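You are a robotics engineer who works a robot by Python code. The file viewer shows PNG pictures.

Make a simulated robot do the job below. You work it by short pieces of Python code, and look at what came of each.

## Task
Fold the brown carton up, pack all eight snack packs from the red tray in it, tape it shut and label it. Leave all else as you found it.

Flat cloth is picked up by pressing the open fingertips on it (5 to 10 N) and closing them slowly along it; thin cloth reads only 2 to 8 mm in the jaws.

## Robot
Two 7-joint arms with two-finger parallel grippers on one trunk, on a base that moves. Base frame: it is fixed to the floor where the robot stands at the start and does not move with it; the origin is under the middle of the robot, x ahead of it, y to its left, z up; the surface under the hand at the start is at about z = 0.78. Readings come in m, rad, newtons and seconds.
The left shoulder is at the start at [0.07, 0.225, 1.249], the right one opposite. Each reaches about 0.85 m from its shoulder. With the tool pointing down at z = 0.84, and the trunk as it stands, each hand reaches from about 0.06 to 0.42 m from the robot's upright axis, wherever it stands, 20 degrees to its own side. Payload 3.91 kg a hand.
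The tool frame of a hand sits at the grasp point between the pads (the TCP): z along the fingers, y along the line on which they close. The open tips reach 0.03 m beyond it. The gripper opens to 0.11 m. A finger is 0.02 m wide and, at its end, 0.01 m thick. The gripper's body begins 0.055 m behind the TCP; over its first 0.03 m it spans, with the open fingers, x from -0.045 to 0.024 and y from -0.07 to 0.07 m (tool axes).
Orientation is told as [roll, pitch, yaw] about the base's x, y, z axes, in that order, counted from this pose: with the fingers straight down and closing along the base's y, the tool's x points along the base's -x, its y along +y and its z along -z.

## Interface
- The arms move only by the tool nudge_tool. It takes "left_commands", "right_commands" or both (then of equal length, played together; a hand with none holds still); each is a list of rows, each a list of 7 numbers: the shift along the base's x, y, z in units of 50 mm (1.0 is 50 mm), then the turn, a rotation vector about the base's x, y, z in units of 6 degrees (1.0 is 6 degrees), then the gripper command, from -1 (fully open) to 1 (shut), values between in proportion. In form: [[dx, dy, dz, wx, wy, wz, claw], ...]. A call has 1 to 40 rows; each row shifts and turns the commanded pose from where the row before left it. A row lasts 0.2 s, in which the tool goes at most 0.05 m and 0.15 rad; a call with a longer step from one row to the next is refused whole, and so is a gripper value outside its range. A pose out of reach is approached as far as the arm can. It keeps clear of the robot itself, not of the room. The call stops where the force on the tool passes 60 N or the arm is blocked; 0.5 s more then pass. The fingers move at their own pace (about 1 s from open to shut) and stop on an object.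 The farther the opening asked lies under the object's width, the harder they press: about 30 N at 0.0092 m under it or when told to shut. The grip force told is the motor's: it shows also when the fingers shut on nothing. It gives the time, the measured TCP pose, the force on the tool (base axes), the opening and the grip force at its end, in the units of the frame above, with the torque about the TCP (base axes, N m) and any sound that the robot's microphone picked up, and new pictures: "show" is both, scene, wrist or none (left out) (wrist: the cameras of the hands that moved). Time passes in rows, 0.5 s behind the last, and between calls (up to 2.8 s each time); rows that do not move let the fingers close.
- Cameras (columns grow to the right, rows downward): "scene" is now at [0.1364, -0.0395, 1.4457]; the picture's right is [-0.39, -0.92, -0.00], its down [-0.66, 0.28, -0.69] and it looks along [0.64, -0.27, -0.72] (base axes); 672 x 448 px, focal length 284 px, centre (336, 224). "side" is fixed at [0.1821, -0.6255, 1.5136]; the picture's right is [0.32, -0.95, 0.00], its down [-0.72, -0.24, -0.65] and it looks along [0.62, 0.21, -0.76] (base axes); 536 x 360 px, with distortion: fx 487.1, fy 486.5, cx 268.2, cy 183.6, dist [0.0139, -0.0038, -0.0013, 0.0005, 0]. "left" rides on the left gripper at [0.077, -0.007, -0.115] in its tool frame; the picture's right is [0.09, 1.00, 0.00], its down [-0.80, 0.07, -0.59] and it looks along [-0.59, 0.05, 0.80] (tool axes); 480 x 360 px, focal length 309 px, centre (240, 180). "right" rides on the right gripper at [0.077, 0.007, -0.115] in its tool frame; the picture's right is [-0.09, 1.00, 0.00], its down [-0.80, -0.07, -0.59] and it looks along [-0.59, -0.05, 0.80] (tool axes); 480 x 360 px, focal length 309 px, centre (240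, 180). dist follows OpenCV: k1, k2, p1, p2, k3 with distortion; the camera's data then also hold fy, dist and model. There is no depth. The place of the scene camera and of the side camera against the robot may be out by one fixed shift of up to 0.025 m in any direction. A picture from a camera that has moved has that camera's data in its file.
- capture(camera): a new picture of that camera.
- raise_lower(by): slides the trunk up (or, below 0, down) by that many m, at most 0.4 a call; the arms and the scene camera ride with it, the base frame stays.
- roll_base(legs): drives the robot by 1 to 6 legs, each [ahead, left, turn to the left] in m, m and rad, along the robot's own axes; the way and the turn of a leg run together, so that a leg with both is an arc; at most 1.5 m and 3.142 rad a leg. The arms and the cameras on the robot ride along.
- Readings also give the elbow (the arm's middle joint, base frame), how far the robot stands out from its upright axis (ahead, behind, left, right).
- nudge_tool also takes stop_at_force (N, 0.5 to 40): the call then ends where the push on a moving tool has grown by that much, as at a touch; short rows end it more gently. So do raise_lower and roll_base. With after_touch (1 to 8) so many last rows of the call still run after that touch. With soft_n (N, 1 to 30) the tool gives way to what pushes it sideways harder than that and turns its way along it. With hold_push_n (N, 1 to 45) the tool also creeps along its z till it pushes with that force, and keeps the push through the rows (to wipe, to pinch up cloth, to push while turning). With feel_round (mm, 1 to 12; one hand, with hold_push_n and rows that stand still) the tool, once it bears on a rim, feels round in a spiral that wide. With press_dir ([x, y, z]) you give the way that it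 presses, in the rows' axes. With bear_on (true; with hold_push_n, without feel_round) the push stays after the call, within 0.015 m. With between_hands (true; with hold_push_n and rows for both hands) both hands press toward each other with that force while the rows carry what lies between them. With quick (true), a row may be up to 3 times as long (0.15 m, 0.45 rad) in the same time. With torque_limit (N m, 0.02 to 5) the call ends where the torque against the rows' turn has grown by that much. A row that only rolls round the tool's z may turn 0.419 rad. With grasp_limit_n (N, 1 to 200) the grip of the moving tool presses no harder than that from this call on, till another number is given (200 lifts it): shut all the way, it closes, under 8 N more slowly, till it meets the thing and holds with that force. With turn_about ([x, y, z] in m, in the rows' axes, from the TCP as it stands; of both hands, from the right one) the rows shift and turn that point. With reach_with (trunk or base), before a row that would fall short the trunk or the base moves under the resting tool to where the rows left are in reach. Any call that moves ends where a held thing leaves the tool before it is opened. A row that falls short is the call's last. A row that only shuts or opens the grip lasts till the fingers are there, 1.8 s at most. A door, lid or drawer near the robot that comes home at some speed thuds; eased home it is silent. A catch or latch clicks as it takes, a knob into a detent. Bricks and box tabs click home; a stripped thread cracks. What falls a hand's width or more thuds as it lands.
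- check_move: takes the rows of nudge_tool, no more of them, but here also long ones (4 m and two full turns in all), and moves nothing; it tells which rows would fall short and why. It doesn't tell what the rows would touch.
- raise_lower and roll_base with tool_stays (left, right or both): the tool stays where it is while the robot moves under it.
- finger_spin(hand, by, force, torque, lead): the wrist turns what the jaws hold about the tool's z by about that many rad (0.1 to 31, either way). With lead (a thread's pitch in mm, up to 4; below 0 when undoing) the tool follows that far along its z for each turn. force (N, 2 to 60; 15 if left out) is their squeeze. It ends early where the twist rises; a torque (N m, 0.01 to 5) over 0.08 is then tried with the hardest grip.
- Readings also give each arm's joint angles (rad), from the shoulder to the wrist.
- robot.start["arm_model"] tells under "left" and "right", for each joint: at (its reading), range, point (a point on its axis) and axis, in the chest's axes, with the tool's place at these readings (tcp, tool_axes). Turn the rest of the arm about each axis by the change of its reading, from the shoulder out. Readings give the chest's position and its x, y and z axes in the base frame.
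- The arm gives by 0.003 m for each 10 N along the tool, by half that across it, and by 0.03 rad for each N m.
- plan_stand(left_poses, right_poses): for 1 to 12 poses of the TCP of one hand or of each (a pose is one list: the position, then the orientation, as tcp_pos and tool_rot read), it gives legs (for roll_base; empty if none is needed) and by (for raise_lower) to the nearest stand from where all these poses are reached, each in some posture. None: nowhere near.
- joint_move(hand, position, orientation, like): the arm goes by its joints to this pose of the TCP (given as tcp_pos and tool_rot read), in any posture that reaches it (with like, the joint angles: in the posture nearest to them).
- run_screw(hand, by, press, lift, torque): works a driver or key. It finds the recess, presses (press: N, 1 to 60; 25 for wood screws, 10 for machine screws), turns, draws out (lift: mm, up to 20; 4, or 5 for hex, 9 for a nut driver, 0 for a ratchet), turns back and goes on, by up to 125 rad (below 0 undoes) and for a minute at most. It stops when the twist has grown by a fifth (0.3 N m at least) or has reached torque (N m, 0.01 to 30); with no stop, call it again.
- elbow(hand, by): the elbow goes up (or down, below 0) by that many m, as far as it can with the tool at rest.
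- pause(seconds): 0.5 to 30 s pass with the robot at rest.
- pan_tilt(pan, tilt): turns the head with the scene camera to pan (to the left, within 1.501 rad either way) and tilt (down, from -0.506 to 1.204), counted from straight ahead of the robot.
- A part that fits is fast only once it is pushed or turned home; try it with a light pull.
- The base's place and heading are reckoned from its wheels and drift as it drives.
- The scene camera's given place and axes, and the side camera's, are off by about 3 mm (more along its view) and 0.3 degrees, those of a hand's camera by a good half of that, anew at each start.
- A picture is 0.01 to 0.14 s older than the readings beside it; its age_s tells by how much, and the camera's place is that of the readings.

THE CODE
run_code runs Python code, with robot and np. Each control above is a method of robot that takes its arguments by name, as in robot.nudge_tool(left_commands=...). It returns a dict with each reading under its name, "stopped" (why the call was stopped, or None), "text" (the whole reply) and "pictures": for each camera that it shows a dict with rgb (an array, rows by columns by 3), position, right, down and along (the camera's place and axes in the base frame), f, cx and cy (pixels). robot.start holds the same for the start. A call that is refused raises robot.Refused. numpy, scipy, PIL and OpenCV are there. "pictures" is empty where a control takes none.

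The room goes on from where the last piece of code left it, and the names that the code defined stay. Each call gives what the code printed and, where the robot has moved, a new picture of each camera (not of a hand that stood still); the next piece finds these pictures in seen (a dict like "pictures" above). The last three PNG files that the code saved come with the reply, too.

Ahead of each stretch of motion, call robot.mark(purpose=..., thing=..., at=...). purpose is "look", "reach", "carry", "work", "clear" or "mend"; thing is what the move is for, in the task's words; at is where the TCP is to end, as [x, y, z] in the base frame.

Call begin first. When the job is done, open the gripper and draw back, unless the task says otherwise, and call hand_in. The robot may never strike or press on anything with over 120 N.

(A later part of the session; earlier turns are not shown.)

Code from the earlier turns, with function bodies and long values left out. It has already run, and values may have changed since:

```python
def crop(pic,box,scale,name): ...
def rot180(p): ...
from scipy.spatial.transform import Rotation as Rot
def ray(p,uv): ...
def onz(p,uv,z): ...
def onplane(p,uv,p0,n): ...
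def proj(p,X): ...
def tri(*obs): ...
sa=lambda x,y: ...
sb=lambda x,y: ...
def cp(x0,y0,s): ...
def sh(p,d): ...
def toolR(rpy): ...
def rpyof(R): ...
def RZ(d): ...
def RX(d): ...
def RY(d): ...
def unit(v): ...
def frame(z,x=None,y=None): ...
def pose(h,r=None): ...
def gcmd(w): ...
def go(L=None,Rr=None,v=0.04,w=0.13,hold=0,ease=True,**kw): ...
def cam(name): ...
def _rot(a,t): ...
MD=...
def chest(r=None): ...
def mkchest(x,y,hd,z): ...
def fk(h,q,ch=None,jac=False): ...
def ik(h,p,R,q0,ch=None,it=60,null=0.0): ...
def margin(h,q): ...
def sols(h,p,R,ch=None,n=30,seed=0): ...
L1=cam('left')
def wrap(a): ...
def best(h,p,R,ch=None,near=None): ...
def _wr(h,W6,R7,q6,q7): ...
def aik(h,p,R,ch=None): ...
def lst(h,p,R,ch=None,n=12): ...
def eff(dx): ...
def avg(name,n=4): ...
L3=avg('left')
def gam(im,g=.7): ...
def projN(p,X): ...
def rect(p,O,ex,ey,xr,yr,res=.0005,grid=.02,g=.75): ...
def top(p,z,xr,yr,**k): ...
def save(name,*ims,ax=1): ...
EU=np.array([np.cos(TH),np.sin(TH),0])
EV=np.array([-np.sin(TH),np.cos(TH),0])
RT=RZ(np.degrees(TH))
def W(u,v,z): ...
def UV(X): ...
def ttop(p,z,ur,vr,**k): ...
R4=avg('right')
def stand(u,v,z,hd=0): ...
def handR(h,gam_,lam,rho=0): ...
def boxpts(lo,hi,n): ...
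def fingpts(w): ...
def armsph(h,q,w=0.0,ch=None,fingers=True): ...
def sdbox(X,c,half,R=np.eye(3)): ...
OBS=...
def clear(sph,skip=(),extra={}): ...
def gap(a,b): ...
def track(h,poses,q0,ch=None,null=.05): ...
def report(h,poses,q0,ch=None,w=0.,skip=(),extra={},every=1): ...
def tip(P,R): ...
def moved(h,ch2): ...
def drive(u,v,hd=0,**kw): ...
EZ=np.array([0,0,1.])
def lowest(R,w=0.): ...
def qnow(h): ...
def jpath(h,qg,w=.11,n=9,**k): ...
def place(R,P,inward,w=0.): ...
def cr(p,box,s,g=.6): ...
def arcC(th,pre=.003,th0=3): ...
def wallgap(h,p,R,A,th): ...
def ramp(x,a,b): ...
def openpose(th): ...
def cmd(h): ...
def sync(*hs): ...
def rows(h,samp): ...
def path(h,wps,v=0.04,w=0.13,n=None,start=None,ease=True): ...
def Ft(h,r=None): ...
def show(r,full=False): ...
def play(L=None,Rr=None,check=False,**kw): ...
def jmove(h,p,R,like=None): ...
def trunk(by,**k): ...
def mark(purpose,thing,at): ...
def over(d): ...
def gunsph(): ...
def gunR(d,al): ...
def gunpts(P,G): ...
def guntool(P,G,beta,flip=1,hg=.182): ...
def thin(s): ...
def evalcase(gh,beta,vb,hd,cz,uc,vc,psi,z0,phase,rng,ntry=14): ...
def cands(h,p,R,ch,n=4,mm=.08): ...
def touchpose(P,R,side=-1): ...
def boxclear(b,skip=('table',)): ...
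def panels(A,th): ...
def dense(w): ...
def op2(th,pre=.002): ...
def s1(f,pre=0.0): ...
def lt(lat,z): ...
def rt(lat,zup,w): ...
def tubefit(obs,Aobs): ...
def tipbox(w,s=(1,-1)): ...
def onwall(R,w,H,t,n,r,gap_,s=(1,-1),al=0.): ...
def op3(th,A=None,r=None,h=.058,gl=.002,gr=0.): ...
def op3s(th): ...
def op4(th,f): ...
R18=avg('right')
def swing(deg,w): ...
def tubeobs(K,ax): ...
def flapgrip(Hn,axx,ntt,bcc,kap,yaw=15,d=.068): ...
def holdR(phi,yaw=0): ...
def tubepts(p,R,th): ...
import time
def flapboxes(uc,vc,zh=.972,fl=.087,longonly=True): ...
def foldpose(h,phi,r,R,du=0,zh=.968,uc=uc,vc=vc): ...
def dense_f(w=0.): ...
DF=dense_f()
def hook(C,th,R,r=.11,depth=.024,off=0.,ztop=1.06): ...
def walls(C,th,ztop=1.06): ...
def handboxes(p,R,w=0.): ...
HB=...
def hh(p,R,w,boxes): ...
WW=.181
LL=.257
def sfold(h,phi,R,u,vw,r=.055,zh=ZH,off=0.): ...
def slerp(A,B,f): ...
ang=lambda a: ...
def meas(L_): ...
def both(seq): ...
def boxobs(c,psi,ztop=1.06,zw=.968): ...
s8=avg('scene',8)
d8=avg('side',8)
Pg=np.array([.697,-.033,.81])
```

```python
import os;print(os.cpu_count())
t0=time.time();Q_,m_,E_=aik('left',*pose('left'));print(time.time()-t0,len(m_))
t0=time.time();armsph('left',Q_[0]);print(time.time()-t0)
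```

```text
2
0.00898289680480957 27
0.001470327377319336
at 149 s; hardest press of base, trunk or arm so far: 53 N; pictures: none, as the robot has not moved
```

```python
def fkN(h,Q,ch):
    m=MD[h];c,C=ch;N=len(Q);R=np.tile(C,(N,1,1));t=np.tile(c,(N,1));pts=[]
    for i in range(7):
        pts.append(R@m['pt'][i]+t)
        M=Rot.from_rotvec((Q[:,i]-m['at'][i])[:,None]*m['ax'][i]).as_matrix()
        t=t+np.einsum('nij,nj->ni',R,m['pt'][i]-M@m['pt'][i]);R=R@M
    return np.stack(pts,1)
def armN(h,Q,ch):
    P=fkN(h,Q,ch);o=[];rad=[]
    for a,b,r0,r1,ts in((1,3,.055,.052,(.33,.66,1)),(3,4,.045,.036,(.2,.36,.52,.68,.84))):
        for t in ts:o.append(P[:,a]+t*(P[:,b]-P[:,a]));rad.append(r0+t*(r1-r0))
    o+=[P[:,4],P[:,5]];rad+=[.047,.054]
    return np.concatenate([np.stack(o,1),np.tile(np.array(rad)[None,:,None],(len(Q),1,1))],2)
HS=np.array([[0,0,-.145,.045]]+[[-.01,y,-.088,.04] for y in(-.04,0,.04)]+[[x,y,z,.012] for x in(-.036,.016) for y in(-.062,.062) for z in(-.064,)]+[[.087,0,-.127,.033],[.05,0,-.14,.015]]+[[0,0,z,.015] for z in(-.04,-.015)])
def handS(p,R): return np.c_[HS[:,:3]@R.T+p,HS[:,3]]
def clearN(S,obs):
    X=S[...,:3].reshape(-1,3)@RT;d=np.min([sdbox(X,*o) for o in obs],0).reshape(S.shape[:-1])-S[...,3]
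    return d.min(-1)
def gapN(A,B):
    """A: (n,a,4), B: (m,b,4) -> (n,m)"""
    D=np.linalg.norm(A[:,None,:,None,:3]-B[None,:,None,:,:3],axis=-1)-A[:,None,:,None,3]-B[None,:,None,:,3]
    return D.min((2,3))
def posts(h,p,R,ch,obs,n=5,mj=.15,q4=.35):
    Q,m,E=aik(h,p,R,ch)
    if not len(m): return None
    lo,hi=MD[h]['rg'].T
    k=(np.minimum(Q-lo,hi-Q).min(1)>mj)&(Q[:,3]>q4)&(Q[:,1]>np.where(Q[:,0]>.7,-.08,.05))&(Q[:,1]<1.9)
    if not k.any(): return None
    Q=Q[k];E=E[k];S=armN(h,Q,ch);c=clearN(S,obs);k=c>.012
    if not k.any(): return None
    Q,E,S,c=Q[k],E[k],S[k],c[k];o=np.argsort(E[:,2]);o=o[np.unique(np.linspace(0,len(o)-1,n).astype(int))]
    H=handS(p,R)
    return Q[o],np.concatenate([S[o],np.tile(H,(len(o),1,1))],1),c[o]
def azel(az,el,ro):
    a,e=np.radians([az,el]);z=np.cos(e)*(np.cos(a)*EU+np.sin(a)*EV)-np.sin(e)*EZ
    return frame(z,x=-EZ if el<89 else -EU)@RZ(ro)     # ro=0: camera below/behind
GK=[(-.1405,-.045,88),(-.135,.008,85),(-.085,.012,80),(0,.012,70),(.07,.012,55),(.135,.008,45),(.1405,-.045,42),(.1405,-.045,60)]
ROOM=[OBS[k] for k in OBS if k not in('gun','gun2','handle')]
def gunset(ch,c,psi,z0,beta,flip,keys=GK,hg=.182):
    d=RT@RZ(psi)@np.array([0,1.,0]);Cc=W(c[0],c[1],z0);box=([c[0],c[1],(z0+.78)/2],[.091,.129,(z0-.78)/2],RZ(psi));out=[]
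    for s,z,al in keys:
        P=Cc+s*d+z*EZ;G=gunR(d,al);gp=gunpts(P,G);p,R=guntool(P,G,beta,flip,hg)
        c0=min(clearN(gp,ROOM),clearN(handS(p,R),ROOM+[box]))
        if c0<.004: return None
        o=posts('left',p,R,ch,ROOM+[box])
        if o is None: return None
        out.append((o[0],np.concatenate([o[1],np.tile(gp[::2],(len(o[0]),1,1))],1),np.minimum(o[2],c0)))
    return out
t0=time.time();ok=[]
for z0 in(.974,.885):
 for beta,flip in((20,1),(20,-1),(5,1),(5,-1)):
  n=0
  for vb in(-.26,-.36,-.46,-.56):
   for hd in(-20,-5,10,25,40):
    for cz in(1.12,1.24,1.36):
        g=gunset(stand(.108,vb,cz,hd),(.745,-.286),-4.7,z0,beta,flip)
        if g: ok.append((z0,beta,flip,vb,hd,cz,round(min(x[2].max() for x in g),3)));n+=1
  print(z0,beta,flip,n,round(time.time()-t0))
for x in ok:print(x)
```

```text
0.974 20 1 0 2
0.974 20 -1 28 5
0.974 5 1 33 8
0.974 5 -1 33 12
0.885 20 1 0 14
0.885 20 -1 0 15
0.885 5 1 0 17
0.885 5 -1 0 20
(0.974, 20, -1, -0.26, -20, 1.12, np.float64(0.016))
(0.974, 20, -1, -0.26, -20, 1.24, np.float64(0.021))
(0.974, 20, -1, -0.26, -20, 1.36, np.float64(0.021))
(0.974, 20, -1, -0.36, -20, 1.12, np.float64(0.021))
(0.974, 20, -1, -0.36, -20, 1.24, np.float64(0.021))
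(0.974, 20, -1, -0.36, -20, 1.36, np.float64(0.021))
(0.974, 20, -1, -0.36, -5, 1.12, np.float64(0.019))
(0.974, 20, -1, -0.36, -5, 1.24, np.float64(0.021))
(0.974, 20, -1, -0.46, -20, 1.12, np.float64(0.021))
(0.974, 20, -1, -0.46, -20, 1.36, np.float64(0.021))
(0.974, 20, -1, -0.46, -5, 1.12, np.float64(0.021))
(0.974, 20, -1, -0.46, -5, 1.24, np.float64(0.021))
(0.974, 20, -1, -0.46, -5, 1.36, np.float64(0.021))
(0.974, 20, -1, -0.46, 10, 1.12, np.float64(0.021))
(0.974, 20, -1, -0.46, 10, 1.24, np.float64(0.021))
(0.974, 20, -1, -0.46, 10, 1.36, np.float64(0.021))
(0.974, 20, -1, -0.56, -20, 1.12, np.float64(0.021))
(0.974, 20, -1, -0.56, -20, 1.24, np.float64(0.021))
(0.974, 20, -1, -0.56, -20, 1.36, np.float64(0.021))
(0.974, 20, -1, -0.56, -5, 1.12, np.float64(0.021))
(0.974, 20, -1, -0.56, -5, 1.24, np.float64(0.021))
(0.974, 20, -1, -0.56, -5, 1.36, np.float64(0.021))
(0.974, 20, -1, -0.56, 10, 1.12, np.float64(0.021))
(0.974, 20, -1, -0.56, 10, 1.24, np.float64(0.021))
(0.974, 20, -1, -0.56, 10, 1.36, np.float64(0.021))
(0.974, 20, -1, -0.56, 25, 1.12, np.float64(0.021))
(0.974, 20, -1, -0.56, 25, 1.24, np.float64(0.021))
(0.974, 20, -1, -0.56, 25, 1.36, np.float64(0.021))
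(0.974, 5, 1, -0.26, -20, 1.12, np.float64(0.025))
(0.974, 5, 1, -0.26, -20, 1.24, np.float64(0.025))
(0.974, 5, 1, -0.26, -20, 1.36, np.float64(0.025))
(0.974, 5, 1, -0.26, -5, 1.12, np.float64(0.025))
(0.974, 5, 1, -0.36, -20, 1.12, np.float64(0.025))
(0.974, 5, 1, -0.36, -20, 1.24, np.float64(0.025))
(0.974, 5, 1, -0.36, -20, 1.36, np.float64(0.025))
(0.974, 5, 1, -0.36, -5, 1.12, np.float64(0.025))
(0.974, 5, 1, -0.36, -5, 1.24, np.float64(0.025))
(0.974, 5, 1, -0.36, -5, 1.36, np.float64(0.025))
(0.974, 5, 1, -0.36, 10, 1.12, np.float64(0.025))
(0.974, 5, 1, -0.46, -20, 1.12, np.float64(0.025))
(0.974, 5, 1, -0.46, -20, 1.24, np.float64(0.025))
(0.974, 5, 1, -0.46, -20, 1.36, np.float64(0.025))
(0.974, 5, 1, -0.46, -5, 1.12, np.float64(0.025))
(0.974, 5, 1, -0.46, -5, 1.24, np.float64(0.025))
(0.974, 5, 1, -0.46, -5, 1.36, np.float64(0.025))
(0.974, 5, 1, -0.46, 10, 1.12, np.float64(0.025))
(0.974, 5, 1, -0.46, 10, 1.24, np.float64(0.025))
(0.974, 5, 1, -0.46, 10, 1.36, np.float64(0.025))
(0.974, 5, 1, -0.46, 25, 1.12, np.float64(0.025))
(0.974, 5, 1, -0.56, -20, 1.12, np.float64(0.025))
(0.974, 5, 1, -0.56, -20, 1.24, np.float64(0.025))
(0.974, 5, 1, -0.56, -20, 1.36, np.float64(0.025))
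(0.974, 5, 1, -0.56, -5, 1.12, np.float64(0.025))
(0.974, 5, 1, -0.56, -5, 1.24, np.float64(0.025))
(0.974, 5, 1, -0.56, -5, 1.36, np.float64(0.025))
(0.974, 5, 1, -0.56, 10, 1.12, np.float64(0.025))
(0.974, 5, 1, -0.56, 10, 1.24, np.float64(0.025))
(0.974, 5, 1, -0.56, 10, 1.36, np.float64(0.025))
(0.974, 5, 1, -0.56, 25, 1.12, np.float64(0.025))
(0.974, 5, 1, -0.56, 25, 1.24, np.float64(0.025))
(0.974, 5, 1, -0.56, 25, 1.36, np.float64(0.025))
(0.974, 5, -1, -0.26, -20, 1.12, np.float64(0.054))
(0.974, 5, -1, -0.26, -20, 1.24, np.float64(0.054))
(0.974, 5, -1, -0.26, -20, 1.36, np.float64(0.054))
(0.974, 5, -1, -0.26, -5, 1.12, np.float64(0.054))
(0.974, 5, -1, -0.36, -20, 1.12, np.float64(0.054))
(0.974, 5, -1, -0.36, -20, 1.24, np.float64(0.054))
(0.974, 5, -1, -0.36, -20, 1.36, np.float64(0.054))
(0.974, 5, -1, -0.36, -5, 1.12, np.float64(0.054))
(0.974, 5, -1, -0.36, -5, 1.24, np.float64(0.054))
(0.974, 5, -1, -0.36, -5, 1.36, np.float64(0.054))
(0.974, 5, -1, -0.36, 10, 1.12, np.float64(0.054))
(0.974, 5, -1, -0.46, -20, 1.12, np.float64(0.054))
(0.974, 5, -1, -0.46, -20, 1.24, np.float64(0.054))
(0.974, 5, -1, -0.46, -20, 1.36, np.float64(0.054))
(0.974, 5, -1, -0.46, -5, 1.12, np.float64(0.054))
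(0.974, 5, -1, -0.46, -5, 1.24, np.float64(0.054))
(0.974, 5, -1, -0.46, -5, 1.36, np.float64(0.054))
(0.974, 5, -1, -0.46, 10, 1.12, np.float64(0.054))
(0.974, 5, -1, -0.46, 10, 1.24, np.float64(0.054))
(0.974, 5, -1, -0.46, 10, 1.36, np.float64(0.054))
(0.974, 5, -1, -0.46, 25, 1.12, np.float64(0.054))
(0.974, 5, -1, -0.56, -20, 1.12, np.float64(0.054))
(0.974, 5, -1, -0.56, -20, 1.24, np.float64(0.054))
(0.974, 5, -1, -0.56, -20, 1.36, np.float64(0.054))
(0.974, 5, -1, -0.56, -5, 1.12, np.float64(0.054))
(0.974, 5, -1, -0.56, -5, 1.24, np.float64(0.054))
(0.974, 5, -1, -0.56, -5, 1.36, np.float64(0.054))
(0.974, 5, -1, -0.56, 10, 1.12, np.float64(0.054))
(0.974, 5, -1, -0.56, 10, 1.24, np.float64(0.054))
(0.974, 5, -1, -0.56, 10, 1.36, np.float64(0.054))
(0.974, 5, -1, -0.56, 25, 1.12, np.float64(0.054))
(0.974, 5, -1, -0.56, 25, 1.24, np.float64(0.054))
(0.974, 5, -1, -0.56, 25, 1.36, np.float64(0.053))
at 149 s; hardest press of base, trunk or arm so far: 53 N; pictures: none, as the robot has not moved
```

```python
Groller=W(.691,.0965,.806);Gh=np.c_[RT@RZ(.8)@[1,0,0],RT@RZ(.8)@[0,-1,0],[0,0,1]]
print('handle',UV(Groller+.182*Gh[:,0]+.035*Gh[:,1]),'roll',UV(Groller+.1045*Gh[:,0]+.059*Gh[:,1]),np.linalg.det(Gh),np.cross(Gh[:,1],Gh[:,0]))
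for beta in(0,5,10,15,20):
  for flip in(1,-1):
    o=[]
    for hd in(-10,-15,-20,-25,-30,-35,-45):
        b=0
        for cz in(1.1,1.2):
            p,R=guntool(Groller,Gh,beta,flip,.184);p=p+.009*EZ
            x=posts('left',p,R,stand(.11,-.25,cz,hd),ROOM,mj=.08,q4=.4)
            if x is not None: b=max(b,x[0][:,3].max())
        o.append(round(b,2))
    print(beta,flip,o)
t0=time.time()
for beta,flip in((0,1),(0,-1),(10,1),(10,-1),(20,-1)):
  good=[]
  for uc_ in(.745,.78,.82):
   for vc_ in(-.29,-.34,-.39):
    for psi in(-25,-12,0,12):
      if boxclear(([uc_,vc_,.84],[.091,.129,.05],RZ(psi)))[0]<.008: continue
      n=0
      for vb,hd,cz in((-.3,-20,1.2),(-.4,-20,1.2),(-.45,-5,1.2),(-.55,-5,1.2),(-.3,-35,1.2)):
        g=gunset(stand(.108,vb,cz,hd),(uc_,vc_),psi,.885,beta,flip,keys=[(.1405,-.042,48),(-.1405,-.042,88),(-.06,.012,80)])
        if g: n+=1;cl=min(x[2].max() for x in g)
      if n: good.append((uc_,vc_,psi,n,float(round(cl,3))))
  print(beta,flip,good,round(time.time()-t0))
```

```text
handle [0.873 0.064 0.806] roll [0.796 0.039 0.806] -1.0 [0. 0. 1.]
0 1 [0, 0, 0, np.float64(0.44), np.float64(0.6), np.float64(0.76), np.float64(0.98)]
0 -1 [0, 0, 0, np.float64(0.44), np.float64(0.59), np.float64(0.76), np.float64(0.98)]
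5 1 [0, 0, np.float64(0.5), np.float64(0.66), np.float64(0.84), np.float64(0.92), np.float64(1.08)]
5 -1 [0, 0, np.float64(0.49), np.float64(0.66), np.float64(0.84), np.float64(0.96), np.float64(1.08)]
10 1 [np.float64(0.4), np.float64(0.52), np.float64(0.71), np.float64(0.89), np.float64(0.99), np.float64(1.03), np.float64(1.18)]
10 -1 [np.float64(0.4), np.float64(0.51), np.float64(0.71), np.float64(0.9), np.float64(1.0), np.float64(1.1), np.float64(1.18)]
15 1 [np.float64(0.5), np.float64(0.77), np.float64(0.91), np.float64(1.03), np.float64(1.08), np.float64(1.13), np.float64(1.26)]
15 -1 [np.float64(0.51), np.float64(0.77), np.float64(0.91), np.float64(1.03), np.float64(1.12), np.float64(1.19), np.float64(1.26)]
20 1 [np.float64(0.76), np.float64(0.93), np.float64(1.04), np.float64(1.13), np.float64(1.17), np.float64(1.21), np.float64(1.34)]
20 -1 [np.float64(0.76), np.float64(0.93), np.float64(1.04), np.float64(1.14), np.float64(1.22), np.float64(1.28), np.float64(1.33)]
0 1 [(0.78, -0.29, -25, 5, 0.043), (0.78, -0.29, -12, 5, 0.023), (0.78, -0.34, -25, 5, 0.045), (0.78, -0.34, -12, 4, 0.019), (0.78, -0.39, -12, 3, 0.016), (0.82, -0.29, -25, 4, 0.045), (0.82, -0.29, -12, 5, 0.045), (0.82, -0.34, -25, 5, 0.045), (0.82, -0.34, -12, 5, 0.045), (0.82, -0.39, -25, 5, 0.031), (0.82, -0.39, -12, 5, 0.026)] 2
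0 -1 [(0.78, -0.29, -25, 5, 0.05), (0.78, -0.29, -12, 5, 0.023), (0.78, -0.34, -25, 5, 0.049), (0.78, -0.34, -12, 4, 0.019), (0.78, -0.39, -12, 3, 0.016), (0.82, -0.29, -25, 4, 0.05), (0.82, -0.29, -12, 5, 0.05), (0.82, -0.34, -25, 5, 0.05), (0.82, -0.34, -12, 5, 0.05), (0.82, -0.39, -25, 5, 0.031), (0.82, -0.39, -12, 5, 0.026)] 4
10 1 [(0.78, -0.29, -25, 5, 0.021), (0.78, -0.34, -25, 5, 0.021), (0.82, -0.29, -25, 4, 0.019), (0.82, -0.29, -12, 4, 0.021), (0.82, -0.34, -25, 5, 0.021), (0.82, -0.34, -12, 1, 0.021), (0.82, -0.39, -25, 5, 0.021), (0.82, -0.39, -12, 1, 0.021)] 6
10 -1 [(0.78, -0.29, -25, 5, 0.04), (0.78, -0.34, -25, 5, 0.05), (0.82, -0.29, -25, 4, 0.018), (0.82, -0.29, -12, 4, 0.031), (0.82, -0.34, -25, 5, 0.03), (0.82, -0.34, -12, 1, 0.042), (0.82, -0.39, -25, 5, 0.031), (0.82, -0.39, -12, 1, 0.029)] 8
20 -1 [(0.78, -0.29, -25, 3, 0.013), (0.78, -0.34, -25, 1, 0.034), (0.82, -0.29, -12, 1, 0.013), (0.82, -0.34, -25, 5, 0.022), (0.82, -0.39, -25, 5, 0.028)] 10
at 149 s; hardest press of base, trunk or arm so far: 53 N; pictures: none, as the robot has not moved
```

```python
def holdsearch(ch,c,psi,z0,GS_,rng,ntry=120,top=2):
    d=RT@RZ(psi)@np.array([0,1.,0]);l=np.cross(d,EZ);Cc=W(c[0],c[1],z0);box=([c[0],c[1],(z0+.78)/2],[.091,.129,(z0-.78)/2],RZ(psi))
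    out={k:[] for k in GS_};out2={k:[] for k in GS_}
    for _ in range(ntry):
        az,el,ro=rng.uniform(-20,140),rng.uniform(18,85),rng.choice([0,45,90,135,180,225,270,315]);s_=rng.uniform(-.04,.115)
        R=azel(az,el,ro);p=Cc+s_*d-.026*R[:,2];p[2]=z0-(DF@R.T)[:,2].min()
        if clearN(handS(p,R)[:-2],ROOM+[box])<.006: continue
        x=posts('right',p,R,ch,ROOM+[box],n=4)
        if x is None: continue
        for k,g in GS_.items():
            G=np.min([gapN(x[1],gg[1]) for gg in g[:3]] if len({len(gg[1]) for gg in g[:3]})==1 else [gapN(x[1],gg[1]).max(1,keepdims=True) for gg in g[:3]],0)
            i,j=np.unravel_index(np.argmax(G),G.shape);sc=G[i,j]
            out[k].append((float(round(sc,3)),round(az),round(el),int(ro),round(s_,2),x[0][i].round(2),int(j)))
            if sc>0:
                for o in(-.06,.06):
                    S=x[1].copy();S[...,:3]+=o*l
                    s2=min(gapN(S[i:i+1],gg[1]).max() for gg in g[2:])
                    out2[k].append((float(round(min(sc,s2),3)),float(round(sc,3)),round(az),round(el),int(ro),round(s_,2),o,x[0][i].round(2)))
    return {k:(sorted(out[k],key=lambda x:-x[0])[:top],sorted(out2[k],key=lambda x:-x[0])[:1]) for k in GS_}
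rng=np.random.default_rng(0);t0=time.time();RES=[]
for c,psi,z0 in(((.745,-.286),-4.7,.974),):
  for vb,hd in((-.27,-20),(-.3,-8),(-.38,-10),(-.38,5),(-.48,5),(-.48,20),(-.56,25)):
    for cz in(1.14,1.3):
        ch=stand(.108,vb,cz,hd);GS_={}
        for bf in((3,1),(3,-1),(12,1),(12,-1)):
            g=gunset(ch,c,psi,z0,*bf)
            if g: GS_[bf]=g
        if not GS_: continue
        o=holdsearch(ch,c,psi,z0,GS_,rng,ntry=260,top=1)
        for k,(a,b) in o.items():
            if a: RES.append((c,psi,z0,vb,hd,cz,k,a[0],b[0] if b else None))
print(time.time()-t0)
for x in sorted(RES,key=lambda x:-x[7][0])[:14]:print(x[3:8])
print()
for x in sorted([x for x in RES if x[8]],key=lambda x:-x[8][0])[:10]:print(x[3:7],x[8])
```

```text
32.88217091560364
(-0.38, 5, 1.14, (3, 1), (0.019, 22, 27, 315, 0.11, array([ 0.84, -0.07, -0.94,  1.46,  0.19, -1.16, -0.2 ]), 4))
(-0.38, 5, 1.14, (3, -1), (0.019, 22, 27, 315, 0.11, array([ 0.84, -0.07, -0.94,  1.46,  0.19, -1.16, -0.2 ]), 3))
(-0.3, -8, 1.14, (3, -1), (0.007, -10, 30, 135, -0.01, array([ 1.01, -0.07, -1.27,  1.45,  1.05, -1.49,  2.6 ]), 4))
(-0.56, 25, 1.14, (3, -1), (0.007, 9, 19, 0, -0.0, array([ 0.99,  0.03, -1.26,  1.32,  1.3 , -1.27,  0.13]), 4))
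(-0.48, 20, 1.14, (3, -1), (0.004, 29, 22, 0, 0.08, array([ 0.7 ,  0.06, -0.8 ,  1.58,  0.38, -1.06,  0.33]), 3))
(-0.3, -8, 1.14, (3, 1), (0.003, -10, 30, 135, -0.01, array([ 1.01, -0.07, -1.27,  1.45,  1.05, -1.49,  2.6 ]), 4))
(-0.38, 5, 1.14, (12, 1), (0.001, 22, 27, 315, 0.11, array([ 0.84, -0.07, -0.94,  1.46,  0.19, -1.16, -0.2 ]), 4))
(-0.38, 5, 1.14, (12, -1), (0.001, 22, 27, 315, 0.11, array([ 0.84, -0.07, -0.94,  1.46,  0.19, -1.16, -0.2 ]), 4))
(-0.48, 20, 1.3, (12, 1), (-0.0, 16, 43, 225, 0.09, array([ 1.53, -0.07, -1.88,  0.97, -0.92, -0.6 ,  0.27]), 0))
(-0.3, -8, 1.14, (12, 1), (-0.001, -10, 30, 135, -0.01, array([ 1.01, -0.07, -1.27,  1.45,  1.05, -1.49,  2.6 ]), 4))
(-0.48, 20, 1.14, (3, 1), (-0.004, 29, 22, 0, 0.08, array([ 0.7 ,  0.06, -0.8 ,  1.58,  0.38, -1.06,  0.33]), 3))
(-0.56, 25, 1.14, (3, 1), (-0.004, 9, 19, 0, -0.0, array([ 0.99,  0.03, -1.26,  1.32,  1.3 , -1.27,  0.13]), 3))
(-0.3, -8, 1.14, (12, -1), (-0.005, -10, 30, 135, -0.01, array([ 1.01, -0.07, -1.27,  1.45,  1.05, -1.49,  2.6 ]), 4))
(-0.38, 5, 1.3, (3, 1), (-0.005, 11, 26, 315, 0.06, array([ 0.73,  0.06, -1.26,  1.33,  0.59, -0.98, -0.13]), 4))

(-0.56, 25, 1.14, (3, -1)) (0.007, 0.007, 9, 19, 0, -0.0, -0.06, array([ 0.99,  0.03, -1.26,  1.32,  1.3 , -1.27,  0.13]))
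(-0.48, 20, 1.14, (3, -1)) (0.004, 0.004, 29, 22, 0, 0.08, -0.06, array([ 0.7 ,  0.06, -0.8 ,  1.58,  0.38, -1.06,  0.33]))
(-0.38, 5, 1.14, (3, -1)) (-0.018, 0.001, -8, 29, 45, 0.02, -0.06, array([ 1.16, -0.06, -1.43,  1.32,  1.31, -1.63,  1.  ]))
(-0.3, -8, 1.14, (3, -1)) (-0.024, 0.007, -10, 30, 135, -0.01, -0.06, array([ 1.01, -0.07, -1.27,  1.45,  1.05, -1.49,  2.6 ]))
(-0.38, 5, 1.14, (3, 1)) (-0.025, 0.001, -8, 29, 45, 0.02, -0.06, array([ 1.16, -0.06, -1.43,  1.32,  1.31, -1.63,  1.  ]))
(-0.3, -8, 1.14, (3, 1)) (-0.026, 0.003, -10, 30, 135, -0.01, -0.06, array([ 1.01, -0.07, -1.27,  1.45,  1.05, -1.49,  2.6 ]))
(-0.38, 5, 1.14, (12, -1)) (-0.036, 0.001, 22, 27, 315, 0.11, 0.06, array([ 0.84, -0.07, -0.94,  1.46,  0.19, -1.16, -0.2 ]))
(-0.38, 5, 1.14, (12, 1)) (-0.042, 0.001, 22, 27, 315, 0.11, -0.06, array([ 0.84, -0.07, -0.94,  1.46,  0.19, -1.16, -0.2 ]))
at 149 s; hardest press of base, trunk or arm so far: 53 N; pictures: none, as the robot has not moved
```

```python
rng=np.random.default_rng(1);t0=time.time();RES=[]
GK=[(-.1405,-.045,86),(-.135,.008,84),(-.085,.012,80),(0,.012,75),(.07,.012,60),(.135,.008,45),(.1405,-.045,40),(.1405,-.045,60)]
for c,psi,z0 in(((.745,-.286),-4.7,.974),((.755,-.33),-8,.885)):
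  for vb,hd in((-.27,-20),(-.29,-7),(-.38,-10),(-.38,5),(-.48,5)):
    for cz in(1.14,1.24,1.33):
        ch=stand(.108,vb,cz,hd);GS_={}
        for bf in((-22,1),(-22,-1),(-38,1),(-38,-1)):
            g=gunset(ch,c,psi,z0,*bf,keys=GK,hg=.195)
            if g: GS_[bf]=g
        if not GS_: continue
        o=holdsearch(ch,c,psi,z0,GS_,rng,ntry=300,top=1)
        for k,(a,b) in o.items():
            if a: RES.append((c,psi,z0,vb,hd,cz,k,a[0],b[0] if b else None))
print(time.time()-t0)
for z0 in(.974,.885):
    print(z0)
    for x in sorted([x for x in RES if x[2]==z0],key=lambda x:-x[7][0])[:8]:print(x[3:8])
    print()
    for x in sorted([x for x in RES if x[8] and x[2]==z0],key=lambda x:-x[8][0])[:8]:print(x[3:7],x[8])
```

```text
85.58132719993591
0.974
(-0.29, -7, 1.24, (-38, -1), (0.093, -19, 26, 45, 0.03, array([ 1.07, -0.08, -1.58,  1.25,  0.67, -1.5 ,  1.8 ]), 3))
(-0.38, 5, 1.14, (-38, -1), (0.069, 11, 35, 135, 0.09, array([ 1.01, -0.08, -0.94,  1.38, -0.28, -1.4 , -2.77]), 0))
(-0.38, 5, 1.33, (-38, -1), (0.068, 17, 33, 0, 0.09, array([ 0.71, -0.03, -1.13,  1.19,  0.29, -0.93,  0.73]), 3))
(-0.29, -7, 1.33, (-38, -1), (0.067, -5, 37, 135, 0.06, array([ 0.86, -0.05, -1.34,  1.2 ,  0.2 , -1.2 , -2.8 ]), 3))
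(-0.29, -7, 1.24, (-22, -1), (0.065, 13, 32, 315, 0.1, array([ 0.78, -0.07, -1.09,  1.38,  0.15, -1.08, -0.07]), 4))
(-0.38, 5, 1.24, (-38, -1), (0.065, -8, 38, 315, 0.06, array([ 0.99, -0.08, -1.2 ,  1.23,  0.09, -1.5 ,  0.47]), 3))
(-0.38, 5, 1.14, (-38, 1), (0.057, 6, 34, 0, 0.06, array([ 0.93, -0.07, -1.04,  1.44,  0.5 , -1.45,  0.53]), 0))
(-0.29, -7, 1.24, (-22, 1), (0.056, -19, 26, 45, 0.03, array([ 1.07, -0.08, -1.58,  1.25,  0.67, -1.5 ,  1.8 ]), 4))

(-0.29, -7, 1.24, (-38, -1)) (0.061, 0.093, -19, 26, 45, 0.03, -0.06, array([ 1.07, -0.08, -1.58,  1.25,  0.67, -1.5 ,  1.8 ]))
(-0.38, 5, 1.24, (-38, -1)) (0.056, 0.056, 13, 28, 135, 0.06, -0.06, array([ 0.95,  0.17, -1.29,  1.49,  0.1 , -1.16, -2.8 ]))
(-0.29, -7, 1.33, (-38, -1)) (0.055, 0.062, 7, 34, 135, 0.06, -0.06, array([ 0.86,  0.06, -1.35,  1.3 ,  0.09, -1.03, -2.8 ]))
(-0.38, 5, 1.14, (-38, -1)) (0.054, 0.063, 6, 34, 0, 0.06, -0.06, array([ 0.93, -0.07, -1.04,  1.44,  0.5 , -1.45,  0.53]))
(-0.29, -7, 1.24, (-22, -1)) (0.053, 0.063, -19, 26, 45, 0.03, -0.06, array([ 1.07, -0.08, -1.58,  1.25,  0.67, -1.5 ,  1.8 ]))
(-0.38, 5, 1.33, (-38, -1)) (0.052, 0.068, 17, 33, 0, 0.09, -0.06, array([ 0.71, -0.03, -1.13,  1.19,  0.29, -0.93,  0.73]))
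(-0.38, 5, 1.14, (-22, -1)) (0.05, 0.055, 6, 34, 0, 0.06, -0.06, array([ 0.93, -0.07, -1.04,  1.44,  0.5 , -1.45,  0.53]))
(-0.27, -20, 1.24, (-22, -1)) (0.048, 0.048, 21, 21, 0, 0.05, -0.06, array([ 0.72, -0.04, -1.12,  1.38,  0.01, -0.67,  0.67]))
0.885
(-0.29, -7, 1.14, (-22, 1), (0.067, -9, 37, 90, 0.06, array([ 0.83, -0.07, -1.13,  1.35,  0.6 , -1.36,  2.13]), 4))
(-0.38, 5, 1.14, (-38, -1), (0.065, 6, 39, 90, 0.09, array([ 0.77, -0.08, -0.96,  1.34,  0.53, -1.29,  2.  ]), 0))
(-0.29, -7, 1.24, (-38, 1), (0.063, -11, 39, 270, 0.05, array([ 0.75, -0.08, -1.18,  1.17,  0.5 , -1.2 , -0.81]), 3))
(-0.38, 5, 1.14, (-38, 1), (0.063, 6, 39, 90, 0.09, array([ 0.77, -0.08, -0.96,  1.34,  0.53, -1.29,  2.  ]), 0))
(-0.29, -7, 1.24, (-38, -1), (0.059, 5, 39, 180, 0.09, array([ 0.7 , -0.05, -1.06,  1.23,  0.18, -1.03, -2.4 ]), 3))
(-0.38, 5, 1.33, (-38, -1), (0.056, -2, 35, 90, 0.03, array([ 0.72,  0.06, -1.33,  1.08,  0.47, -1.  ,  2.58]), 2))
(-0.29, -7, 1.14, (-22, -1), (0.055, -9, 37, 90, 0.06, array([ 0.83, -0.07, -1.13,  1.35,  0.6 , -1.36,  2.13]), 4))
(-0.29, -7, 1.33, (-38, -1), (0.053, 22, 32, 0, 0.08, array([ 0.6 ,  0.07, -1.06,  1.1 ,  0.06, -0.5 ,  0.67]), 2))

(-0.38, 5, 1.33, (-38, -1)) (0.055, 0.056, -2, 35, 90, 0.03, -0.06, array([ 0.72,  0.06, -1.33,  1.08,  0.47, -1.  ,  2.58]))
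(-0.29, -7, 1.24, (-38, -1)) (0.05, 0.059, 19, 28, 315, 0.07, -0.06, array([ 0.49,  0.07, -0.86,  1.39,  0.1 , -0.68, -0.33]))
(-0.29, -7, 1.33, (-38, -1)) (0.048, 0.048, -6, 32, 135, 0.02, -0.06, array([ 0.78,  0.08, -1.47,  1.11,  0.4 , -0.95, -2.8 ]))
(-0.29, -7, 1.24, (-22, -1)) (0.047, 0.047, 19, 28, 315, 0.07, -0.06, array([ 0.49,  0.07, -0.86,  1.39,  0.1 , -0.68, -0.33]))
(-0.38, 5, 1.24, (-38, -1)) (0.045, 0.045, 1, 35, 135, 0.03, -0.06, array([ 0.84,  0.2 , -1.31,  1.39,  0.24, -1.2 , -2.8 ]))
(-0.27, -20, 1.14, (-38, -1)) (0.042, 0.042, 9, 28, 315, 0.03, -0.06, array([ 0.72, -0.03, -1.02,  1.44,  0.04, -0.93, -0.13]))
(-0.38, 5, 1.14, (-38, -1)) (0.04, 0.065, 6, 39, 90, 0.09, -0.06, array([ 0.77, -0.08, -0.96,  1.34,  0.53, -1.29,  2.  ]))
(-0.48, 5, 1.14, (-38, -1)) (0.04, 0.04, 10, 35, 315, 0.04, -0.06, array([ 0.88, -0.07, -1.09,  1.29,  0.19, -1.25,  0.07]))
at 149 s; hardest press of base, trunk or arm so far: 53 N; pictures: none, as the robot has not moved
```

```python
def holdpose(c,psi,z0,s_,o,az,el,ro=0,w=.05):
    """two fingertips on the top, centred s_ along the seam and o across it (o>0: far side)"""
    d=RT@RZ(psi)@np.array([0,1.,0]);l=np.cross(d,EZ);R=azel(az+psi,el,ro)
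    F=dense_f(w)@R.T;lo=F[F[:,2]<F[:,2].min()+.0008].mean(0)
    return W(c[0],c[1],z0)+s_*d+o*l-lo,R
t0=time.time();RES=[]
for c,psi,z0 in(((.745,-.286),-4.7,.974),((.755,-.32),-8,.885)):
 box=([c[0],c[1],(z0+.78)/2],[.091,.129,(z0-.78)/2],RZ(psi))
 for vb,hd in((-.255,-6),(-.255,-12),(-.255,-18),(-.287,-12),(-.287,-18)):
  for cz in(1.16,1.24,1.32):
    ch=stand(.11,vb,cz,hd);pk=[]
    for beta in(15,20,25):
        p,R=guntool(Groller,Gh,beta,-1,.195);x=posts('left',p+.01*EZ,R,ch,ROOM,mj=.1,q4=.4);pk.append(0 if x is None else float(round(x[0][:,3].max(),2)))
    if max(pk)<.5: continue
    g=gunset(ch,c,psi,z0,-30,-1,keys=GK,hg=.195)
    if not g: continue
    b=(-1,)
    for az in(22,32,42):
      for el in(25,33,42):
        for s_ in(0,.03,.06):
          for ro in(0,180):
            p,R=holdpose(c,psi,z0,s_,0,az,el,ro);p2,_=holdpose(c,psi,z0,s_-.055*np.tan(np.radians(az))*0,-.057,az,el,ro)
            c0=min(clearN(handS(p,R)[:-2],ROOM+[box]),clearN(handS(p2,R)[:-2],ROOM+[box]))
            if c0<.006: continue
            x=posts('right',p,R,ch,ROOM+[box],n=4)
            if x is None: continue
            for i in range(len(x[0])):
                if x[0][i][1]<.03: continue
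                S=x[1][i:i+1].copy();s1=min(gapN(S,gg[1]).max() for gg in g[:3]);S[...,:3]+=p2-p;s2=min(gapN(S,gg[1]).max() for gg in g[2:])
                sc=min(s1,s2+.01,c0+.03)
                if sc>b[0]: b=(float(round(sc,3)),float(round(s1,3)),float(round(s2,3)),float(round(c0,3)),az,el,s_,ro,x[0][i].round(2))
    print(z0,vb,hd,cz,pk,b)
print(time.time()-t0)
```

```text
0.974 -0.255 -12 1.16 [0.57, 0.61, 0.74] (0.041, 0.041, 0.039, 0.022, 32, 25, 0.06, 0, array([ 0.72,  0.06, -0.77,  1.6 , -0.43, -0.87,  0.79]))
0.974 -0.255 -12 1.24 [0, 0.4, 0.59] (0.044, 0.049, 0.041, 0.014, 22, 33, 0.06, 0, array([ 0.72,  0.04, -0.95,  1.49, -0.19, -0.98,  0.8 ]))
0.974 -0.255 -18 1.16 [0.62, 0.78, 0.91] (0.041, 0.041, 0.039, 0.022, 32, 25, 0.06, 0, array([ 1.09,  0.11, -1.19,  1.49, -0.47, -0.68,  1.27]))
0.974 -0.255 -18 1.24 [0.48, 0.65, 0.77] (0.041, 0.041, 0.039, 0.022, 32, 25, 0.06, 0, array([ 1.  ,  0.13, -1.31,  1.42, -0.24, -0.6 ,  1.13]))
0.974 -0.287 -12 1.16 [0.5, 0.59, 0.72] (0.039, 0.039, 0.039, 0.022, 32, 25, 0.06, 0, array([ 1.11,  0.18, -1.21,  1.54, -0.44, -0.75,  1.33]))
0.974 -0.287 -12 1.24 [0, 0, 0.5] (0.041, 0.041, 0.039, 0.022, 32, 25, 0.06, 0, array([ 1.03,  0.19, -1.37,  1.47, -0.19, -0.67,  1.22]))
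0.974 -0.287 -18 1.16 [0.59, 0.68, 0.83] (0.038, 0.038, 0.039, 0.022, 32, 25, 0.06, 0, array([ 1.16,  0.04, -1.27,  1.43, -0.44, -0.69,  1.33]))
0.974 -0.287 -18 1.24 [0, 0.56, 0.7] (0.041, 0.041, 0.039, 0.022, 32, 25, 0.06, 0, array([ 1.01,  0.04, -1.34,  1.36, -0.21, -0.62,  1.13]))
0.885 -0.255 -12 1.16 [0.57, 0.61, 0.74] (-0.0, -0.0, 0.029, 0.009, 22, 42, 0, 0, array([ 0.66,  0.07, -0.65,  1.5 , -0.56, -1.1 ,  0.87]))
0.885 -0.255 -12 1.24 [0, 0.4, 0.59] (-0.0, -0.0, 0.029, 0.009, 22, 42, 0, 0, array([ 0.54,  0.07, -0.71,  1.41, -0.26, -0.95,  0.6 ]))
0.885 -0.255 -18 1.16 [0.62, 0.78, 0.91] (-0.007, -0.007, 0.01, 0.017, 32, 33, 0, 180, array([ 0.99,  0.26, -1.15,  1.45, -0.52, -0.6 , -1.93]))
0.885 -0.255 -18 1.24 [0.48, 0.65, 0.77] (-0.003, -0.003, 0.029, 0.009, 22, 42, 0, 0, array([ 0.7 ,  0.03, -0.9 ,  1.28, -0.36, -0.87,  0.82]))
0.885 -0.287 -12 1.16 [0.5, 0.59, 0.72] (-0.0, -0.0, 0.029, 0.009, 22, 42, 0, 0, array([ 0.72,  0.04, -0.75,  1.46, -0.52, -1.1 ,  0.93]))
0.885 -0.287 -12 1.24 [0, 0, 0.5] (-0.0, -0.0, 0.029, 0.009, 22, 42, 0, 0, array([ 0.62,  0.06, -0.84,  1.36, -0.25, -0.95,  0.73]))
0.885 -0.287 -18 1.16 [0.59, 0.68, 0.83] (-0.007, -0.007, 0.01, 0.017, 32, 33, 0, 180, array([ 1.09,  0.21, -1.29,  1.42, -0.48, -0.6 , -1.81]))
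0.885 -0.287 -18 1.24 [0, 0.56, 0.7] (-0.007, -0.007, 0.01, 0.017, 32, 33, 0, 180, array([ 0.95,  0.18, -1.34,  1.29, -0.28, -0.53, -2.  ]))
10.90683913230896
at 149 s; hardest press of base, trunk or arm so far: 53 N; pictures: none, as the robot has not moved
```

```python
BX=dict(c=(.743,-.288),psi=-4.6,zh=.972)
def lfold(side,phi,R,s_,r,B=BX,off=0.,w=0.):
    """closed fingertip on the outer face of the near (-1) or far (+1) long flap folded in by phi"""
    d=RT@RZ(B['psi'])@np.array([0,1.,0]);l=np.cross(d,EZ);a=np.radians(phi)
    t=-side*np.sin(a)*l+np.cos(a)*EZ;n=side*np.cos(a)*l+np.sin(a)*EZ
    H=W(*B['c'],B['zh'])+side*l*(WW/2-.001)+s_*d
    F=dense_f(w)@R.T;c=.026*R[:,2];base=r-c@t
    G=F[F@t+base<.0885]
    return H+t*base+n*(.0015+off-(G@n).min())-d*(c@d)
def flapobs(phiN,phiF,B=BX,z0=.78):
    M=RZ(B['psi']);c=np.array([*B['c'],0.]);o={'box':(c+[0,0,(B['zh']+z0)/2],[WW/2,LL/2,(B['zh']-z0)/2],M)}
    for k,sd,ph in(('nearF',-1,phiN),('farF',1,phiF)):
        a=np.radians(ph);t=-sd*np.sin(a)*M[:,0]+[0,0,np.cos(a)];n=np.cross(M[:,1],t)
        o[k]=(c+[0,0,B['zh']]+sd*M[:,0]*(WW/2-.001)+.044*t,[.0014,.127,.044],np.c_[n,M[:,1],t])
    return o
def hb(p,R,boxes):
    X=(HB@R.T+p)@RT;o={k:float(sdbox(X,*b).min()) for k,b in boxes.items()};k=min(o,key=o.get);return round(o[k],3),k
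chT=stand(.11,-.255,1.19,-16)
RRl=azel(32-4.6,27,0)
for g,lam,rho in((10,30,0),(15,35,0),(10,25,-45),(10,25,-90),(15,40,0)):
    RLl=handR('left',g,lam,rho);o=[];q=None
    for phi in(0,30,60,90):
        pl=lfold(1,phi,RLl,.05,.06);pr=lfold(-1,phi,RRl,.05,.068);fo=flapobs(phi,phi)
        x=posts('left',pl,RLl,chT,ROOM,mj=.1,q4=.25)
        o.append((hb(pl,RLl,fo)[0],hb(pr,RRl,{**fo,'card':OBS['card']})[0],hh(pl,RLl,0,handboxes(pr,RRl))[0],None if x is None else float(x[0][:,3].max().round(2))))
    ph_,_=holdpose(BX['c'],-4.6,.9735,.058,0,32,27,0,w=.05)
    print(g,lam,rho,o,'hold',hh(pl,RLl,0,handboxes(ph_,RRl,.05)))
lst('right',lfold(-1,0,RRl,.05,.068),RRl,chT);print();lst('right',ph_,RRl,chT)
print(qnow('right'))
```

```text
10 30 0 [(0.028, 0.041, 0.129, 1.0), (0.037, 0.046, 0.071, 1.17), (0.047, 0.042, 0.047, 1.39), (0.055, 0.026, 0.02, 1.46)] hold (0.0, 'b-body')
15 35 0 [(0.021, 0.041, 0.124, 1.11), (0.031, 0.046, 0.063, 1.34), (0.037, 0.042, 0.044, 1.48), (0.044, 0.026, 0.019, 1.55)] hold (-0.002, 'b-body')
10 25 -45 [(0.022, 0.041, 0.123, 0.99), (0.031, 0.046, 0.065, 1.19), (0.038, 0.042, 0.049, 1.38), (0.051, 0.026, 0.023, 1.46)] hold (0.004, 'f-f-1')
10 25 -90 [(0.021, 0.041, 0.152, 1.01), (0.029, 0.046, 0.089, 1.2), (0.037, 0.042, 0.054, 1.37), (0.048, 0.026, 0.027, 1.46)] hold (-0.0, 'f-f-1')
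15 40 0 [(0.015, 0.041, 0.125, 1.12), (0.025, 0.046, 0.064, 1.3), (0.032, 0.042, 0.045, 1.48), (0.039, 0.026, 0.023, 1.54)] hold (-0.0, 'f-f-1')
[ 0.41 -0.09 -0.7   1.96 -0.42 -1.18  0.53] 0.01 [ 0.158 -0.529  0.92 ] 0.0015
[ 0.52 -0.   -0.74  1.95 -0.58 -1.14  0.8 ] 0.1 [ 0.174 -0.565  0.935] 0.0015
[ 0.62  0.07 -0.79  1.94 -0.66 -1.1   1.  ] 0.17 [ 0.187 -0.594  0.952] 0.0015
[ 0.74  0.14 -0.87  1.94 -0.73 -1.05  1.2 ] 0.24 [ 0.2   -0.624  0.976] 0.0015
[ 0.89  0.22 -0.98  1.93 -0.76 -0.99  1.4 ] 0.32 [ 0.214 -0.654  1.01 ] 0.0015
[ 1.07  0.28 -1.13  1.93 -0.76 -0.92  1.6 ] 0.38 [ 0.227 -0.68   1.054] 0.0015
[ 1.28  0.33 -1.32  1.94 -0.72 -0.84  1.8 ] 0.43 [ 0.239 -0.699  1.109] 0.0015
[ 1.52  0.34 -1.54  1.94 -0.66 -0.76  2.  ] 0.44 [ 0.246 -0.706  1.173] 0.0015
[ 1.76  0.3  -1.76  1.95 -0.57 -0.68  2.2 ] 0.4 [ 0.249 -0.696  1.24 ] 0.0015
[ 2.    0.22 -1.97  1.96 -0.46 -0.62  2.4 ] 0.32 [ 0.247 -0.668  1.305] 0.0016
[ 2.22  0.09 -2.16  1.96 -0.33 -0.56  2.6 ] 0.19 [ 0.239 -0.623  1.36 ] 0.0016
[ 2.41 -0.08 -2.32  1.97 -0.19 -0.53  2.8 ] 0.02 [ 0.226 -0.564  1.401] 0.0015

[ 0.61 -0.09 -0.71  1.51 -0.37 -0.87  0.53] 0.01 [ 0.205 -0.549  0.953] 0.0018
[ 0.68 -0.03 -0.78  1.51 -0.4  -0.84  0.67] 0.07 [ 0.212 -0.572  0.963] 0.0018
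[ 0.76  0.03 -0.88  1.51 -0.43 -0.8   0.82] 0.13 [ 0.22  -0.596  0.98 ] 0.0018
[ 0.87  0.1  -1.    1.51 -0.45 -0.76  1.  ] 0.2 [ 0.23  -0.621  1.003] 0.0018
[ 1.01  0.16 -1.15  1.51 -0.45 -0.7   1.2 ] 0.26 [ 0.242 -0.645  1.036] 0.0018
[ 1.12  0.18 -1.27  1.51 -0.44 -0.66  1.33] 0.28 [ 0.249 -0.658  1.062] 0.0018
[ 1.27  0.21 -1.45  1.51 -0.42 -0.6   1.52] 0.31 [ 0.26  -0.67   1.103] 0.0018
[ 1.39  0.21 -1.59  1.51 -0.39 -0.56  1.67] 0.31 [ 0.267 -0.673  1.135] 0.0018
[ 1.56  0.18 -1.78  1.52 -0.34 -0.51  1.87] 0.28 [ 0.275 -0.668  1.182] 0.0018
[ 1.72  0.12 -1.96  1.52 -0.28 -0.47  2.05] 0.22 [ 0.281 -0.655  1.224] 0.0019
[ 1.83  0.06 -2.1   1.52 -0.22 -0.44  2.2 ] 0.16 [ 0.284 -0.637  1.256] 0.0018
[ 2.02 -0.08 -2.33  1.53 -0.11 -0.41  2.47] 0.02 [ 0.286 -0.593  1.304] 0.0018
[ 1.127  0.202 -0.824  0.869 -1.382 -0.342  1.353]
at 149 s; hardest press of base, trunk or arm so far: 53 N; pictures: none, as the robot has not moved
```

```python
RLl=handR('left',13,32,0)
RRl=azel(32-4.6,27,0);RRl6=RRl@RZ(6)
for R_ in(RRl@RZ(6),RRl@RZ(-6)): print('height of right finger over left',(R_[:,1]*np.sign(R_[:,1]@-EV))[2])
if (RRl6[:,1]*np.sign(RRl6[:,1]@-EV))[2]<0: RRl6=RRl@RZ(-6)
pl0=lfold(1,0,RLl,.068,.058,off=.012);pr0=lfold(-1,0,RRl6,.066,.072,off=.012)
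pl1=pl0+W(-.012,0,.05)
pL_,RL_=cmd('left');pR_,RR_=cmd('right')
SLp=path('left',[(pL_+W(.01,0,.065),slerp(RL_,RLl,.3),0.),(pl1,RLl,0.)],v=.04)
SRp=path('right',[(pR_+W(-.008,.012,.06),slerp(RR_,RRl6,.25),0.),(W(.665,-.31,1.10),slerp(RR_,RRl6,.65),0.),(pr0+W(-.006,-.012,.035),slerp(RR_,RRl6,.92),0.),(pr0,RRl6,0.)],v=.04)
n=max(len(SLp),len(SRp))
SLp=path('left',[(pL_+W(.01,0,.065),slerp(RL_,RLl,.3),0.),(pl1,RLl,0.)],n=n)
fo=flapobs(0,0)
tl=track('left',[x[:2] for x in SLp],qnow('left'));tr=track('right',[x[:2] for x in SRp],qnow('right'))
for a,b,(ql,el),(qr,er) in zip(SLp,SRp,tl,tr):
    print(UV(a[0]),round(el,3),ql[3].round(2),hh(a[0],a[1],0,fo),clear(armsph('left',ql)),'|',UV(b[0]),qr.round(2),hh(b[0],b[1],0,fo),clear(armsph('right',qr)),round(gap(armsph('left',ql),armsph('right',qr)),3))
print(hb(lfold(-1,90,RRl6,.066,.074),RRl6,{**flapobs(90,90),'card':OBS['card']}))
```

```text
height of right finger over left -0.09313554273486341
height of right finger over left 0.09313554273486338
[ 0.755 -0.189  1.037] 0.0 1.14 (0.032, 'f-box') (0.076, 'shelf') | [ 0.73  -0.37   1.043] [ 1.1   0.25 -0.8   1.02 -1.38 -0.37  1.41] (0.038, 'f-box') (0.102, 'shelf') 0.09
[ 0.759 -0.189  1.061] 0.0 1.15 (0.056, 'f-box') (0.054, 'shelf') | [ 0.726 -0.363  1.078] [ 1.06  0.31 -0.77  1.24 -1.35 -0.44  1.48] (0.064, 'b-nearF') (0.093, 'shelf') 0.087
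[ 0.762 -0.189  1.085] 0.0 1.16 (0.057, 'f-farF') (0.031, 'shelf') | [ 0.707 -0.347  1.09 ] [ 0.98  0.36 -0.77  1.46 -1.27 -0.53  1.53] (0.05, 'f-nearF') (0.12, 'shelf') 0.083
[ 0.775 -0.193  1.092] 0.0 1.1 (0.045, 'f-farF') (0.024, 'shelf') | [ 0.685 -0.328  1.095] [ 0.89  0.4  -0.79  1.66 -1.16 -0.64  1.53] (0.034, 'f-nearF') (0.154, 'card') 0.096
[ 0.789 -0.197  1.093] 0.0 1.02 (0.031, 'f-farF') (0.022, 'shelf') | [ 0.663 -0.308  1.1  ] [ 0.82  0.43 -0.84  1.81 -1.   -0.76  1.48] (0.02, 'f-nearF') (0.142, 'card') 0.105
[ 0.804 -0.201  1.095] 0.0 0.93 (0.021, 'f-farF') (0.022, 'shelf') | [ 0.641 -0.279  1.096] [ 0.77  0.43 -0.93  1.91 -0.79 -0.88  1.38] (0.01, 'f-nearF') (0.125, 'card') 0.106
[ 0.819 -0.206  1.097] 0.0 0.82 (0.009, 'f-farF') (0.022, 'shelf') | [ 0.618 -0.25   1.093] [ 0.77  0.44 -1.11  1.98 -0.48 -0.98  1.22] (0.016, 'f-nearF') (0.115, 'card') 0.117
[ 0.833 -0.21   1.099] 0.0 0.7 (0.008, 'f-farF') (0.022, 'shelf') | [ 0.61  -0.23   1.073] [ 0.84  0.44 -1.36  1.96 -0.08 -0.99  1.05] (0.017, 'f-nearF') (0.096, 'card') 0.134
[ 0.848 -0.214  1.101] 0.0 0.55 (0.009, 'f-farF') (0.023, 'shelf') | [ 0.613 -0.224  1.056] [ 0.89  0.43 -1.49  1.91  0.09 -0.96  0.98] (0.012, 'f-nearF') (0.082, 'card') 0.15
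(0.026, 'nearF')
at 149 s; hardest press of base, trunk or arm so far: 53 N; pictures: none, as the robot has not moved
```

```python
pl1=pl0+W(-.008,0,.053)
SRp=path('right',[(pR_+W(-.008,.012,.06),slerp(RR_,RRl6,.25),0.),(W(.665,-.31,1.106),slerp(RR_,RRl6,.65),0.),(pr0+W(-.008,-.012,.038),slerp(RR_,RRl6,.92),0.),(pr0+W(-.004,0,0),RRl6,0.)],v=.04)
SLp=path('left',[(pL_+W(.01,0,.068),slerp(RL_,RLl,.3),0.),(pl1,RLl,0.)],n=len(SRp))
mark('reach','brown carton: the two long flaps',pl1)
r=play(SLp,SRp)
r=drive(.11,-.256,-16,tool_stays='both');sync()
r=trunk(1.195-chest()[0][2],tool_stays='both')
s=avg('scene');d=avg('side')
save('a.png',cr(s,(150,60,480,300),3.5,.8));save('b.png',cr(d,(70,0,400,280),3.5,.8))
```

```text
t 152.0 stopped None | base [0.0559, -0.302, -0.293] chest z 1.3263
  left uvz [ 0.86  -0.219  1.104] z [ 0.19 -0.53 -0.83] F [ 0.5  0.4 -0.2] T [-0.02  0.02 -0.01] w 0.0 gf 22.3 q [ 1.63  0.17 -1.95  0.36 -0.99  0.8   0.52]
  right uvz [ 0.607 -0.224  1.055] z [ 0.79  0.41 -0.46] F [-0.2  0.8 -0.5] T [-0.02  0.02  0.01] w 0.0001 gf 23.5 q [ 0.97  0.43 -1.58  1.91  0.08 -0.97  1.09]
  dev left [ 1.5 -2.5 -0.3] mm 0.2 deg
  dev right [-1.2 -0.3 -0.5] mm 0.3 deg
leg [-0.006  0.03 ] -0.16951225177849727
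t 154.3 stopped None | base [0.062, -0.2696, -0.459] chest z 1.3267
  left uvz [ 0.859 -0.219  1.103] z [ 0.19 -0.53 -0.83] F [0.4 0.2 0.1] T [-0.02  0.02  0.  ] w 0.0 gf 22.2 q [ 1.61  0.58 -1.67  0.8  -1.05  0.46  0.56]
  right uvz [ 0.608 -0.224  1.054] z [ 0.79  0.41 -0.45] F [ 0.2  0.  -0.2] T [ 0.01  0.01 -0.02] w 0.0001 gf 23.1 q [ 0.97  0.33 -1.56  1.84 -0.02 -0.86  1.08]
stand [ 0.11  -0.254  0.   ] -15.79876279650479
t 156.8 stopped None | base [0.0619, -0.2696, -0.459] chest z 1.1966
  left uvz [ 0.859 -0.221  1.104] z [ 0.19 -0.53 -0.83] F [ 0.7  0.3 -0.5] T [-0.01  0.04  0.01] w 0.0 gf 22.3 q [ 1.86  0.48 -1.74  0.65 -1.28  0.58  0.52]
  right uvz [ 0.607 -0.224  1.054] z [ 0.79  0.41 -0.45] F [-0.8 -0.4  0.2] T [-0.03 -0.01  0.01] w 0.0001 gf 23.2 q [ 0.93  0.21 -1.08  1.95 -0.71 -1.03  1.35]
at 157 s; hardest press of base, trunk or arm so far: 53 N; pictures: scene, right, left, side, a.png, b.png
```

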